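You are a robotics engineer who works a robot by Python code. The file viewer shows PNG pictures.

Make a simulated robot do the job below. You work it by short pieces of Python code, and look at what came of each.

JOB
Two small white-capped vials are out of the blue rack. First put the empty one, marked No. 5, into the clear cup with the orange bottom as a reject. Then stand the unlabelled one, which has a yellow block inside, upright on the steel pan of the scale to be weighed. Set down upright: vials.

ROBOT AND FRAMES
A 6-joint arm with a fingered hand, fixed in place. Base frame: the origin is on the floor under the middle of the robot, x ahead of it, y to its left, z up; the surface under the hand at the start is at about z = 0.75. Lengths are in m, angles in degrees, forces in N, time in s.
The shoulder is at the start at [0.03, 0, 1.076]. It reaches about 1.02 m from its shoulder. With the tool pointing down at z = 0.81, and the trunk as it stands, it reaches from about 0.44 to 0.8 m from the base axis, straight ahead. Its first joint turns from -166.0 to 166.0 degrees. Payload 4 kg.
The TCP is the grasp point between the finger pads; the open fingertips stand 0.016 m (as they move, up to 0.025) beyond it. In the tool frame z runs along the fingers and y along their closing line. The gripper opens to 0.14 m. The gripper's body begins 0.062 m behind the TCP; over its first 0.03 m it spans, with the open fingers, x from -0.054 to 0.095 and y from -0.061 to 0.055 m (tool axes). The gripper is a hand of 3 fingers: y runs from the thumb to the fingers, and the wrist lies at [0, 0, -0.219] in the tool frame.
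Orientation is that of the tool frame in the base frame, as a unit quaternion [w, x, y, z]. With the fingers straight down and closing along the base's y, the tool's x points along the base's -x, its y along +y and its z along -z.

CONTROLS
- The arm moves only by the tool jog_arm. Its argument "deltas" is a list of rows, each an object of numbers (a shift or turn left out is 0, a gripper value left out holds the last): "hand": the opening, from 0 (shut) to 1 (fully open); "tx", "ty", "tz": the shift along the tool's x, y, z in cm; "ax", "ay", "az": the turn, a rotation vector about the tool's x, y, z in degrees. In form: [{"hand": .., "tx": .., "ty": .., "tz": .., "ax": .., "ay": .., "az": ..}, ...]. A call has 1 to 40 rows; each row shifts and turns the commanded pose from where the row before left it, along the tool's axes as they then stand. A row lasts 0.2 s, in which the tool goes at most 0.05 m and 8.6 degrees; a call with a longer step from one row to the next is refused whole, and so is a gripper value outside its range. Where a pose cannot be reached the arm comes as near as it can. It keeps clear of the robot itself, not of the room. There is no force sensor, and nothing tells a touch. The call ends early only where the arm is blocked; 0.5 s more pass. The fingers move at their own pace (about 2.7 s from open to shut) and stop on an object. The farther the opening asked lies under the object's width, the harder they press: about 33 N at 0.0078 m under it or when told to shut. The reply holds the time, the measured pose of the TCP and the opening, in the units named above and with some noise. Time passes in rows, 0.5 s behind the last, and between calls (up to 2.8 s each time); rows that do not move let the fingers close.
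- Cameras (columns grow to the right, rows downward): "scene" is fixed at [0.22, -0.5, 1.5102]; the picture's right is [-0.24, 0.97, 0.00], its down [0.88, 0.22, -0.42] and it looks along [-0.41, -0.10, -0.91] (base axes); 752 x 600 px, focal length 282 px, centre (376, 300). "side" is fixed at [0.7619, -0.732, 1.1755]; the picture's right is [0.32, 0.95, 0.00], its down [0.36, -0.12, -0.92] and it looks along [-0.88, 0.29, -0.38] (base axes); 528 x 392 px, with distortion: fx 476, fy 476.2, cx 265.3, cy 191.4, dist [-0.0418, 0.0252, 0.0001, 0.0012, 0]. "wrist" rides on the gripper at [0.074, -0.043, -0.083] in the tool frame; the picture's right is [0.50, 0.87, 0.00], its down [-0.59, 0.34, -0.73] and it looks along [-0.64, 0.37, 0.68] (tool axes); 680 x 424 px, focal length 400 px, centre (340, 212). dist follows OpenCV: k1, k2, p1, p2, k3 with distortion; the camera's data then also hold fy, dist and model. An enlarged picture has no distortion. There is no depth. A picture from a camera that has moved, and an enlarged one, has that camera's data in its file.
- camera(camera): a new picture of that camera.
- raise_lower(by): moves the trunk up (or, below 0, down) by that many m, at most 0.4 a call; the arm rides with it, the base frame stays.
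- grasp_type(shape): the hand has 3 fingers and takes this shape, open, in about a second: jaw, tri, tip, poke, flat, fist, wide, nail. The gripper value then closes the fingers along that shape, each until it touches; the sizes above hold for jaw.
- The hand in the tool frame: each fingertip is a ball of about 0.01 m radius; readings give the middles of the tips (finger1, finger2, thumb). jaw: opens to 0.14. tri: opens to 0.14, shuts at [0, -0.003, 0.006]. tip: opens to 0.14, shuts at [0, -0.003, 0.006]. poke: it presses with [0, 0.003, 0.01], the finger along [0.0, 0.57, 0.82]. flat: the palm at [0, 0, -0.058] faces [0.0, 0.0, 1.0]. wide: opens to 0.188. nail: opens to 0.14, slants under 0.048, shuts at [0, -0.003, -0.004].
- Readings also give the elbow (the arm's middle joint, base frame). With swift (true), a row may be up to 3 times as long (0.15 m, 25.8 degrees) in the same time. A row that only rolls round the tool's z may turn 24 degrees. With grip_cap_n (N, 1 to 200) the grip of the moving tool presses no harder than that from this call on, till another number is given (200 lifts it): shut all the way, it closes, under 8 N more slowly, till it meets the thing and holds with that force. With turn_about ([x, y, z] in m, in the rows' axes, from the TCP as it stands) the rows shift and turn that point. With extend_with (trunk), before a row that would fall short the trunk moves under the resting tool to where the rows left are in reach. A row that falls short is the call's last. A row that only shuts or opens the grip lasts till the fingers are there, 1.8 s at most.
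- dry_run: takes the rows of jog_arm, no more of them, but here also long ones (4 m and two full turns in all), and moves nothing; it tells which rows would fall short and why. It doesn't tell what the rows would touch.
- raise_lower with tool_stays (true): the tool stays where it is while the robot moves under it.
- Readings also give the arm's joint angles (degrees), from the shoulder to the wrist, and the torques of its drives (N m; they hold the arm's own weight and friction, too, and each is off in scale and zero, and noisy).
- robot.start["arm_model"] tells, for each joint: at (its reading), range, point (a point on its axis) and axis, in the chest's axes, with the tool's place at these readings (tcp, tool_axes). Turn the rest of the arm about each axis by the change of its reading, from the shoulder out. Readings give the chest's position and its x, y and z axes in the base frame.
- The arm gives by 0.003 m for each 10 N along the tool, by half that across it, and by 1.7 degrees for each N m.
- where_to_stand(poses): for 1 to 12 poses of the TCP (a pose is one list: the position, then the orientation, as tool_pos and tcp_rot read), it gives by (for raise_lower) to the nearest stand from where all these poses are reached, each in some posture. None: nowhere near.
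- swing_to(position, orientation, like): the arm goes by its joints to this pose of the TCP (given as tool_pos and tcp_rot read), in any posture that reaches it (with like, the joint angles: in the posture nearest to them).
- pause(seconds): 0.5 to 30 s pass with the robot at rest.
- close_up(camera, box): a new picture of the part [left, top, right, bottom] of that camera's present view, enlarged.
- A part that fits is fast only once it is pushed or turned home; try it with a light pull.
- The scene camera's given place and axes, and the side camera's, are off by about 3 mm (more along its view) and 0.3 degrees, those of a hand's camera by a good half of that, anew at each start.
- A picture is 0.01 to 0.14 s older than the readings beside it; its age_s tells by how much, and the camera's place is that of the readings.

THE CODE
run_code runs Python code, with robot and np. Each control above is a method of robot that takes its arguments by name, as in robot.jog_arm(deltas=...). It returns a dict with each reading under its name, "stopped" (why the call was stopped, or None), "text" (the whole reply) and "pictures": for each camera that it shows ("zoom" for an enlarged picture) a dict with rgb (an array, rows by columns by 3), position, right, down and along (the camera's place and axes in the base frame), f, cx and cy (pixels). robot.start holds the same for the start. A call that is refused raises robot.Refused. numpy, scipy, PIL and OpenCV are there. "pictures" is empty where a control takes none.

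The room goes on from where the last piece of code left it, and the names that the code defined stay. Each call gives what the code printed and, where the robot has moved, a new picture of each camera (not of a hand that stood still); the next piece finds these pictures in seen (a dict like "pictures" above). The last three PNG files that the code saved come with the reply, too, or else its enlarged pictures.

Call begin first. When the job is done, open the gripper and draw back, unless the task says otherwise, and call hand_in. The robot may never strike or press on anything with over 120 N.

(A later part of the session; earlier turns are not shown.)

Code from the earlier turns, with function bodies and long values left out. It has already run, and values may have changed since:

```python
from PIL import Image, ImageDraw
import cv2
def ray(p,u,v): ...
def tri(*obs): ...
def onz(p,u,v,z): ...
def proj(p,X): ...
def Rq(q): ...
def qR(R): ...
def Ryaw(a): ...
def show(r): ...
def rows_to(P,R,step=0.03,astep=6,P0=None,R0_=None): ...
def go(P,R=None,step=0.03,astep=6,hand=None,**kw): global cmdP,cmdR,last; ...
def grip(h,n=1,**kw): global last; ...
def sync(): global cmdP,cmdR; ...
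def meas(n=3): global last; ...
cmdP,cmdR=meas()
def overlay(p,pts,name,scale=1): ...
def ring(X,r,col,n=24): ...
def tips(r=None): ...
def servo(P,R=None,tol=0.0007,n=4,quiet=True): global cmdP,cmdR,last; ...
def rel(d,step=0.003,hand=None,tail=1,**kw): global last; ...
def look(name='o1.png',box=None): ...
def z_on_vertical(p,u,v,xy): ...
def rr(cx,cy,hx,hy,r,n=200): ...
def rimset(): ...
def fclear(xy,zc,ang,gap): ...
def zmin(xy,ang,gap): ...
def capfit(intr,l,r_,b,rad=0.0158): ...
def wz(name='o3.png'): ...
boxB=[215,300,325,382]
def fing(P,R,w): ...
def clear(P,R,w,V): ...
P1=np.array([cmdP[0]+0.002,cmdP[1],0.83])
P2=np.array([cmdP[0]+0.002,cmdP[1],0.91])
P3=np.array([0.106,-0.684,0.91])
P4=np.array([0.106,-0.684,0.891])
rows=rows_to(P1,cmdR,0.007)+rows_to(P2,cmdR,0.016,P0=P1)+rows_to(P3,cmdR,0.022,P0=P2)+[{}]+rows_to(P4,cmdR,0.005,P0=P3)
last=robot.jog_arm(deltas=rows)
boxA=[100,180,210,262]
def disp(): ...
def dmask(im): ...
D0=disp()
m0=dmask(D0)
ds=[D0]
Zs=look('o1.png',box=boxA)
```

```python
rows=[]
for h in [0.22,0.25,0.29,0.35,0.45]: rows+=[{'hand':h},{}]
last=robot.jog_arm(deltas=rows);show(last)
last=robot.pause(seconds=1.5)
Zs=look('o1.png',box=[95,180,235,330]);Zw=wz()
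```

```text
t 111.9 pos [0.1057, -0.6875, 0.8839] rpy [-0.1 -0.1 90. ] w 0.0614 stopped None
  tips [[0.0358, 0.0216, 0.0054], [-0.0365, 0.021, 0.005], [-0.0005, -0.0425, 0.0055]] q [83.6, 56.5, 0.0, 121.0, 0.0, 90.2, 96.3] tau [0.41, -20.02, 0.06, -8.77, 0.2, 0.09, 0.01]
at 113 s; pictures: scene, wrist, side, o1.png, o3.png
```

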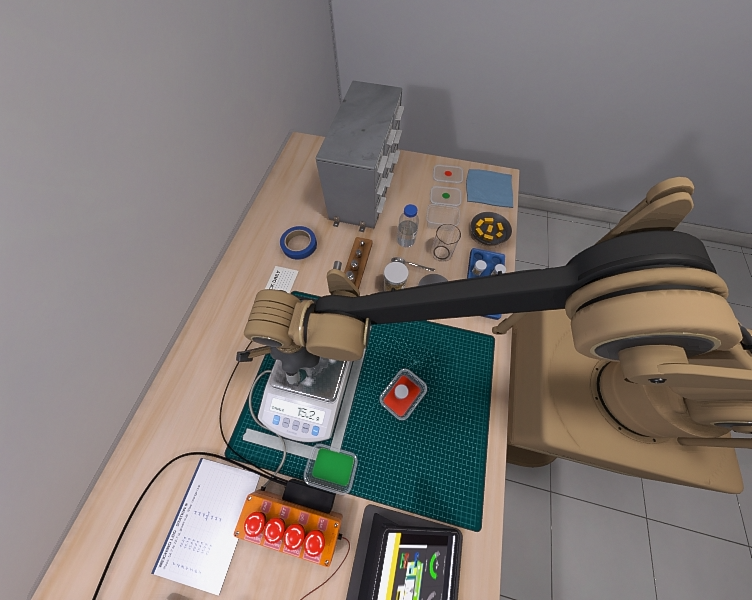

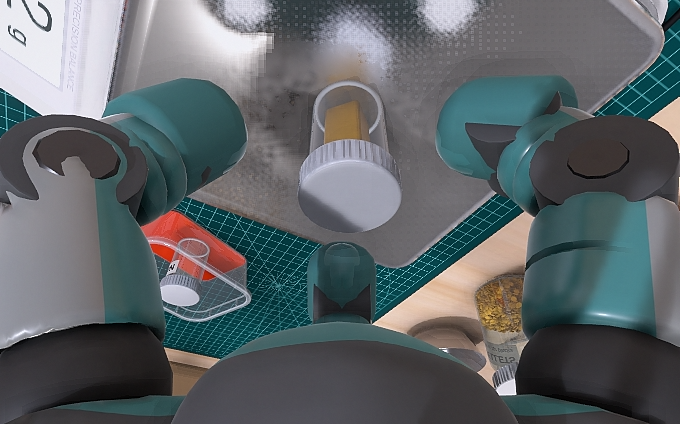

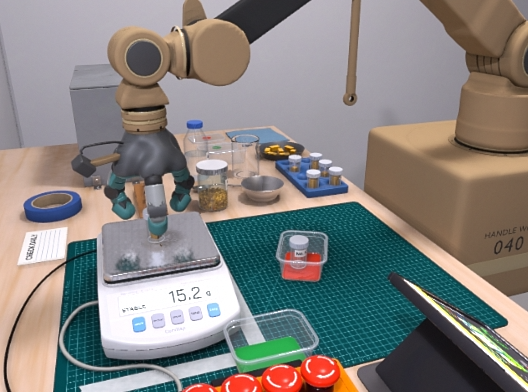

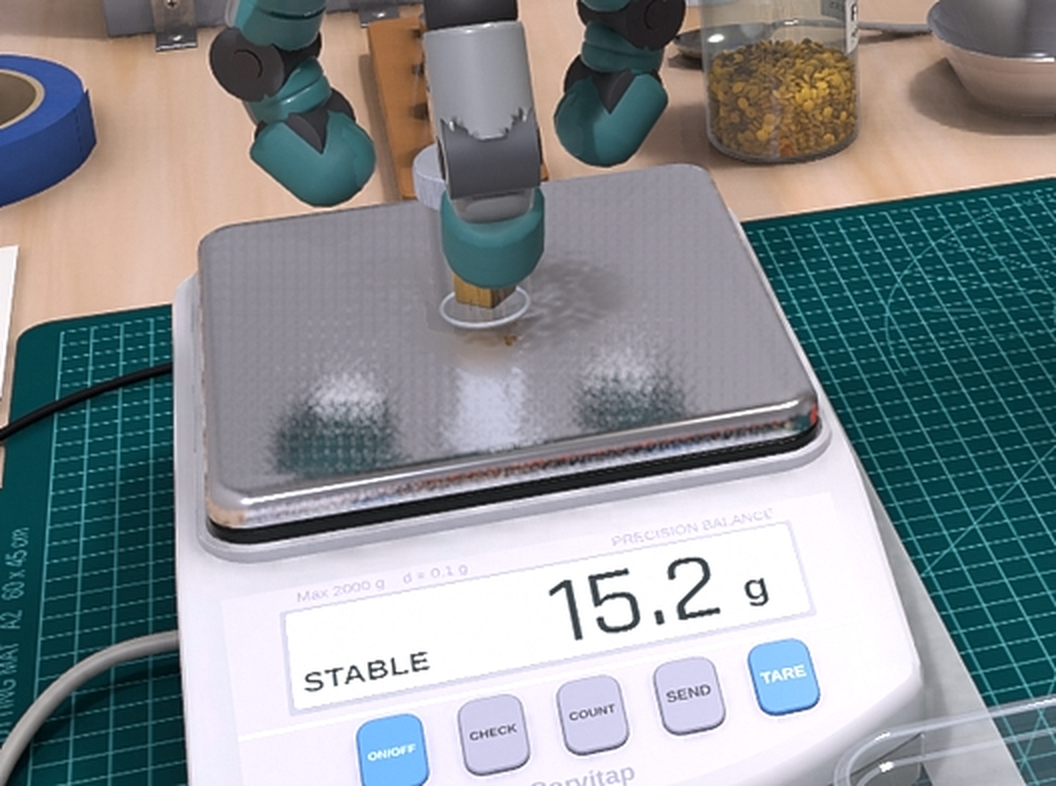

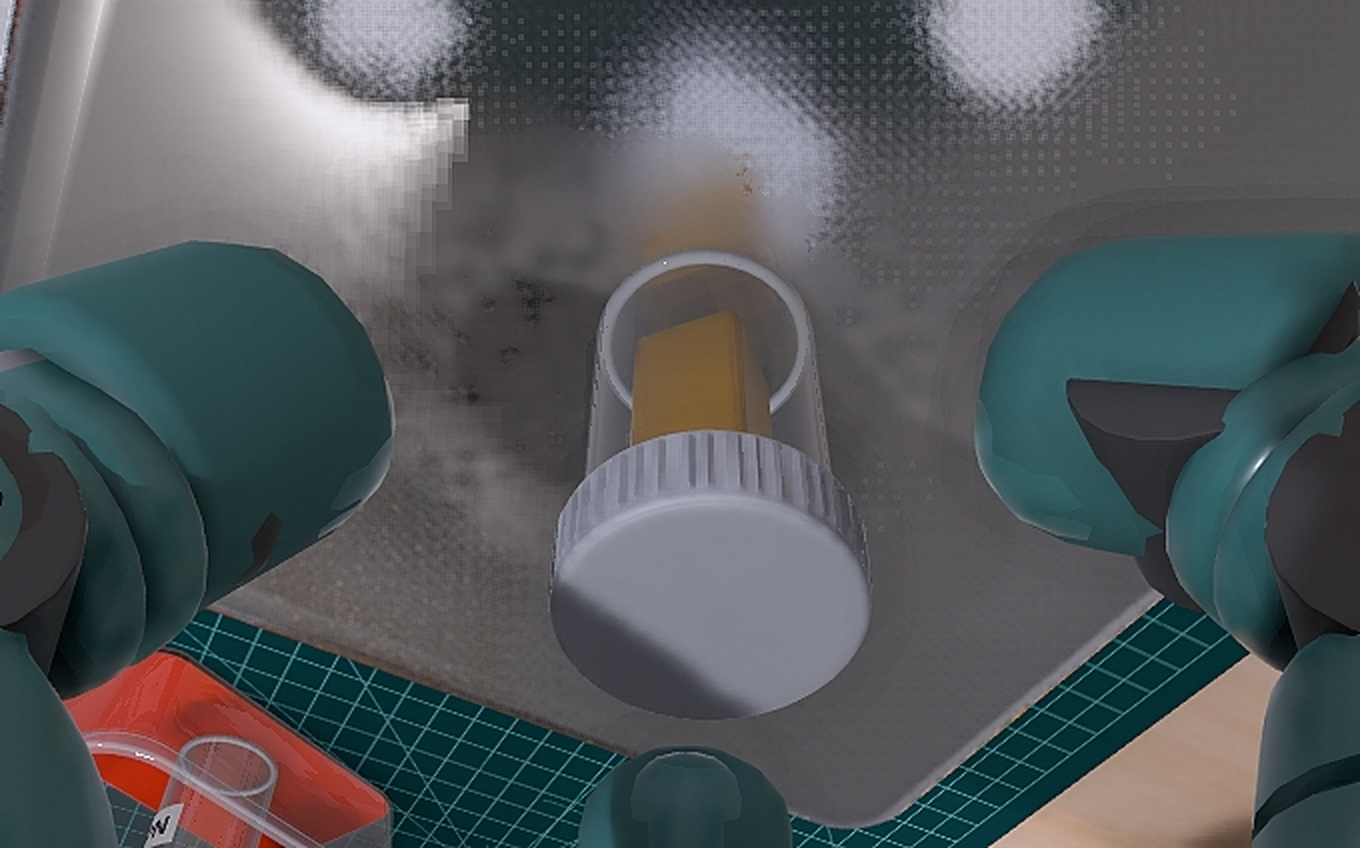

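```python
rel([0,0,0.04],step=0.008,tail=0)
rel([0,0,0.11],step=0.025,hand=1.0,tail=0)
sync();go([-0.05,-0.52,1.077],Ryaw(45),step=0.025)
sync();go([-0.19,-0.35,1.077],Ryaw(0),step=0.025)
last=robot.pause(seconds=2)
look('o1.png',box=[90,185,340,372])
r=robot.close_up(camera='scene',box=[240,300,440,510]);Zf=r['pictures']['zoom'];overlay(Zf,[],'o2.png')
a=robot.start['pictures']['scene']['rgb'];b=robot.camera(camera='scene')['pictures']['scene']['rgb']
Image.fromarray(np.hstack([a,b])).save('o3.png')
```

```text
t 115.0 pos [0.1064, -0.6842, 0.9243] rpy [ 0.  -0.2 90. ] w 0.0614 stopped None
  tips [[0.0358, 0.0216, 0.0054], [-0.0365, 0.021, 0.005], [-0.0005, -0.0425, 0.0055]] q [83.7, 52.9, 0.0, 116.8, 0.0, 90.2, 96.3] tau [0.23, -20.02, 0.15, -9.34, 0.17, 0.07, 0.07]
t 116.5 pos [0.1077, -0.6866, 1.0323] rpy [ 0.  -0.2 90. ] w 0.1365 stopped None
  tips [[0.0686, 0.0405, 0.0053], [-0.0695, 0.0403, 0.005], [0.0001, -0.0787, 0.0047]] q [83.5, 46.5, 0.0, 102.8, 0.0, 90.2, 96.4] tau [0.12, -19.16, -0.13, -9.51, 0.2, 0.03, 0.07]
t 119.0 pos [-0.0521, -0.517, 1.0779] rpy [-0.5  0.1 45.5] w 0.1384 stopped None
  tips [[0.0686, 0.0405, 0.0053], [-0.0695, 0.0403, 0.005], [0.0003, -0.0794, 0.0051]] q [99.1, 17.8, 0.0, 111.7, 0.3, 89.7, 125.4] tau [0.02, -12.55, -0.14, -9.63, 0.11, 0.01, 0.07]
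t 121.3 pos [-0.1899, -0.3525, 1.079] rpy [ 0.1  0.  -0.1] w 0.1384 stopped None
  tips [[0.0686, 0.0405, 0.0053], [-0.0695, 0.0403, 0.005], [0.0003, -0.0794, 0.0051]] q [121.9, 1.8, 0.0, 114.7, 0.0, 90.2, 148.3] tau [0.09, -8.09, 0.17, -9.18, 0.11, 0.15, 0.09]
at 123 s; pictures: scene, wrist, side, o1.png, o2.png, o3.png
```

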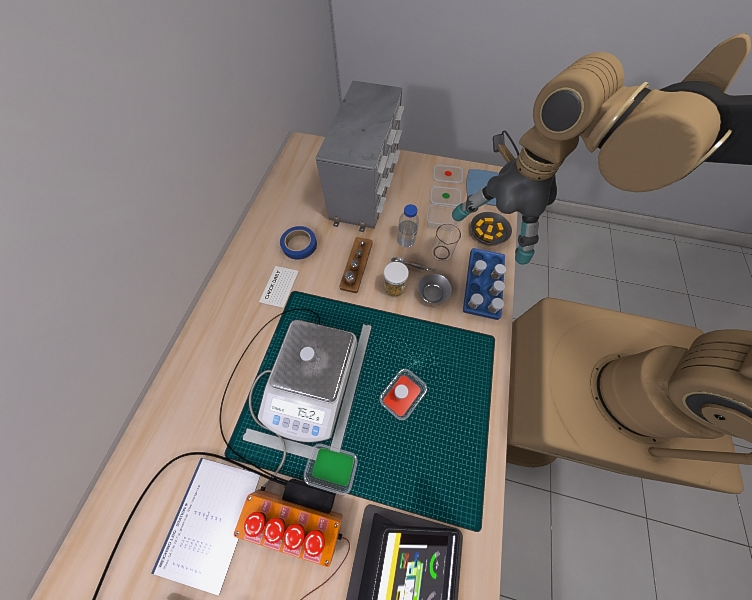

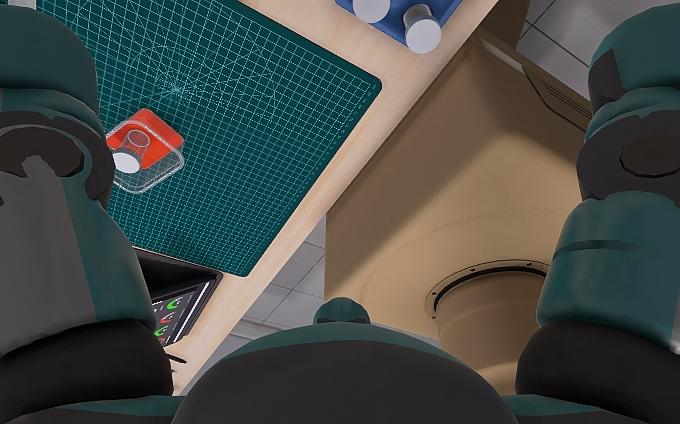

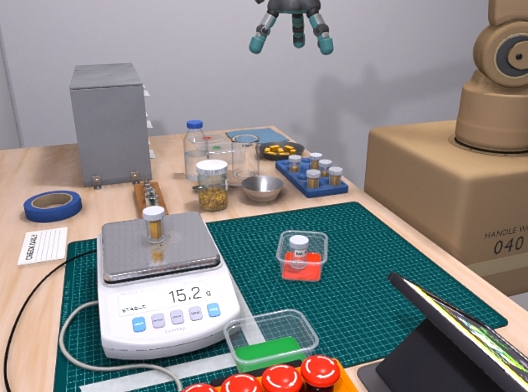

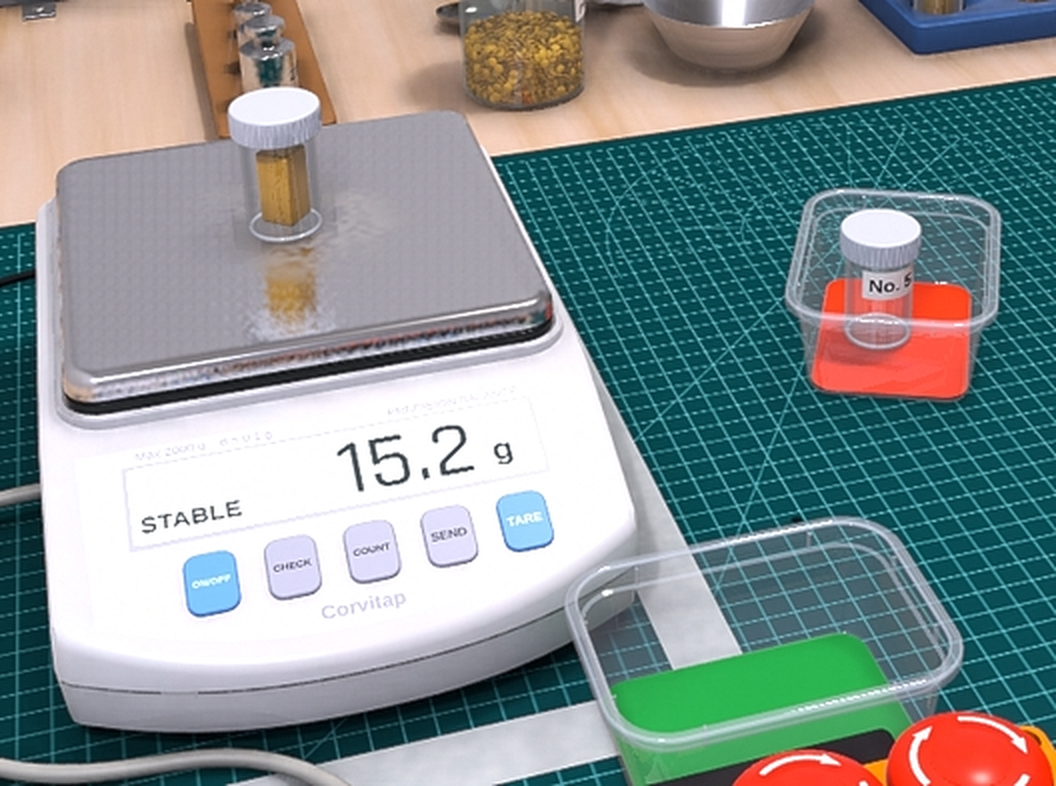

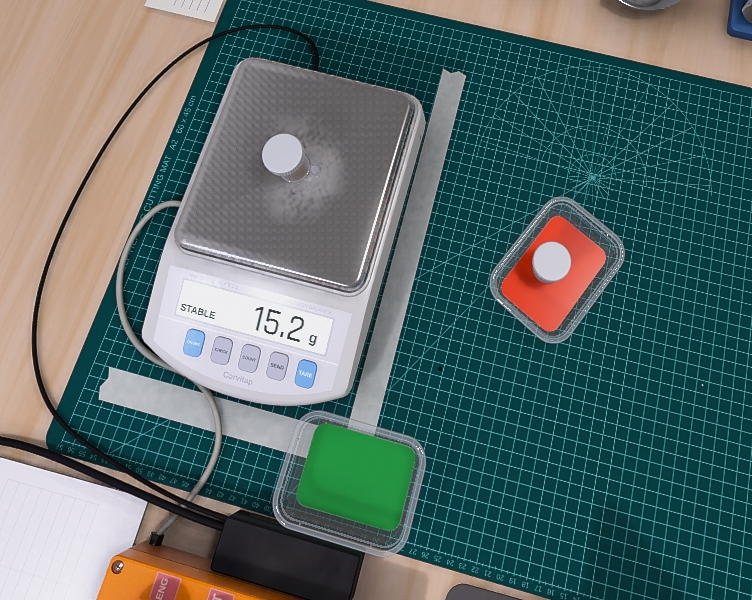

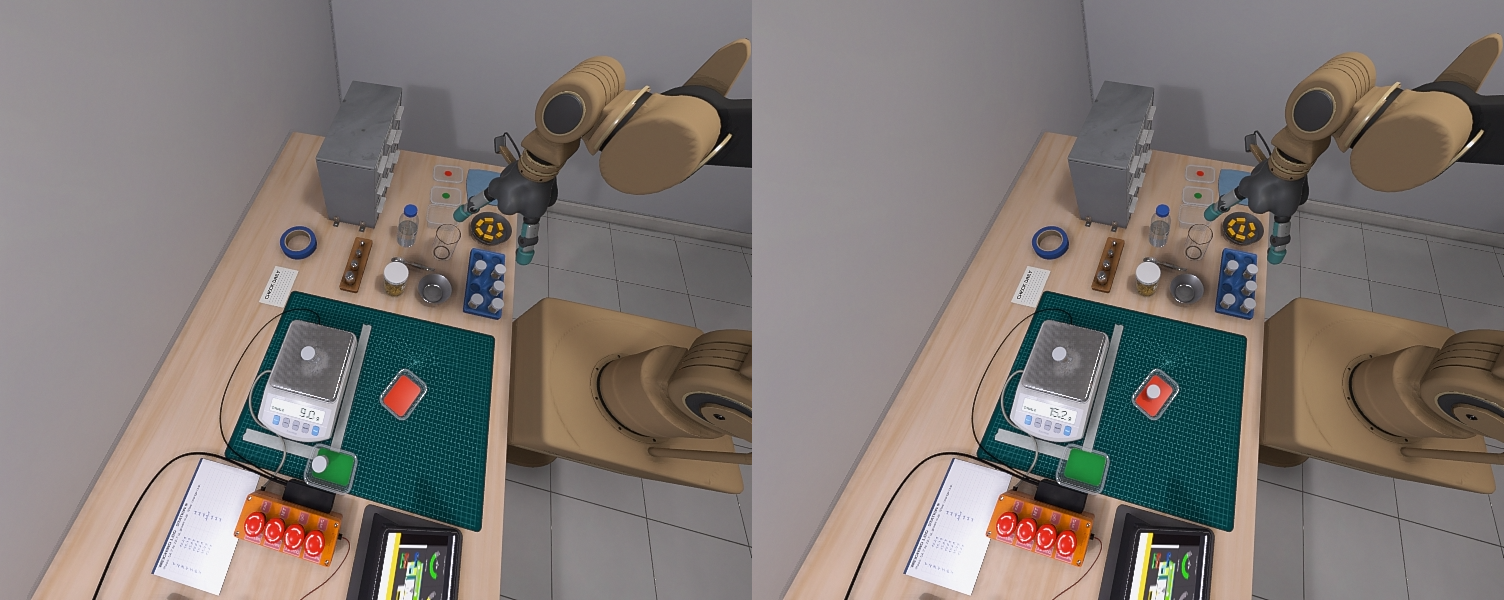

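Request:
hand_in()

```text
Handed in.
```

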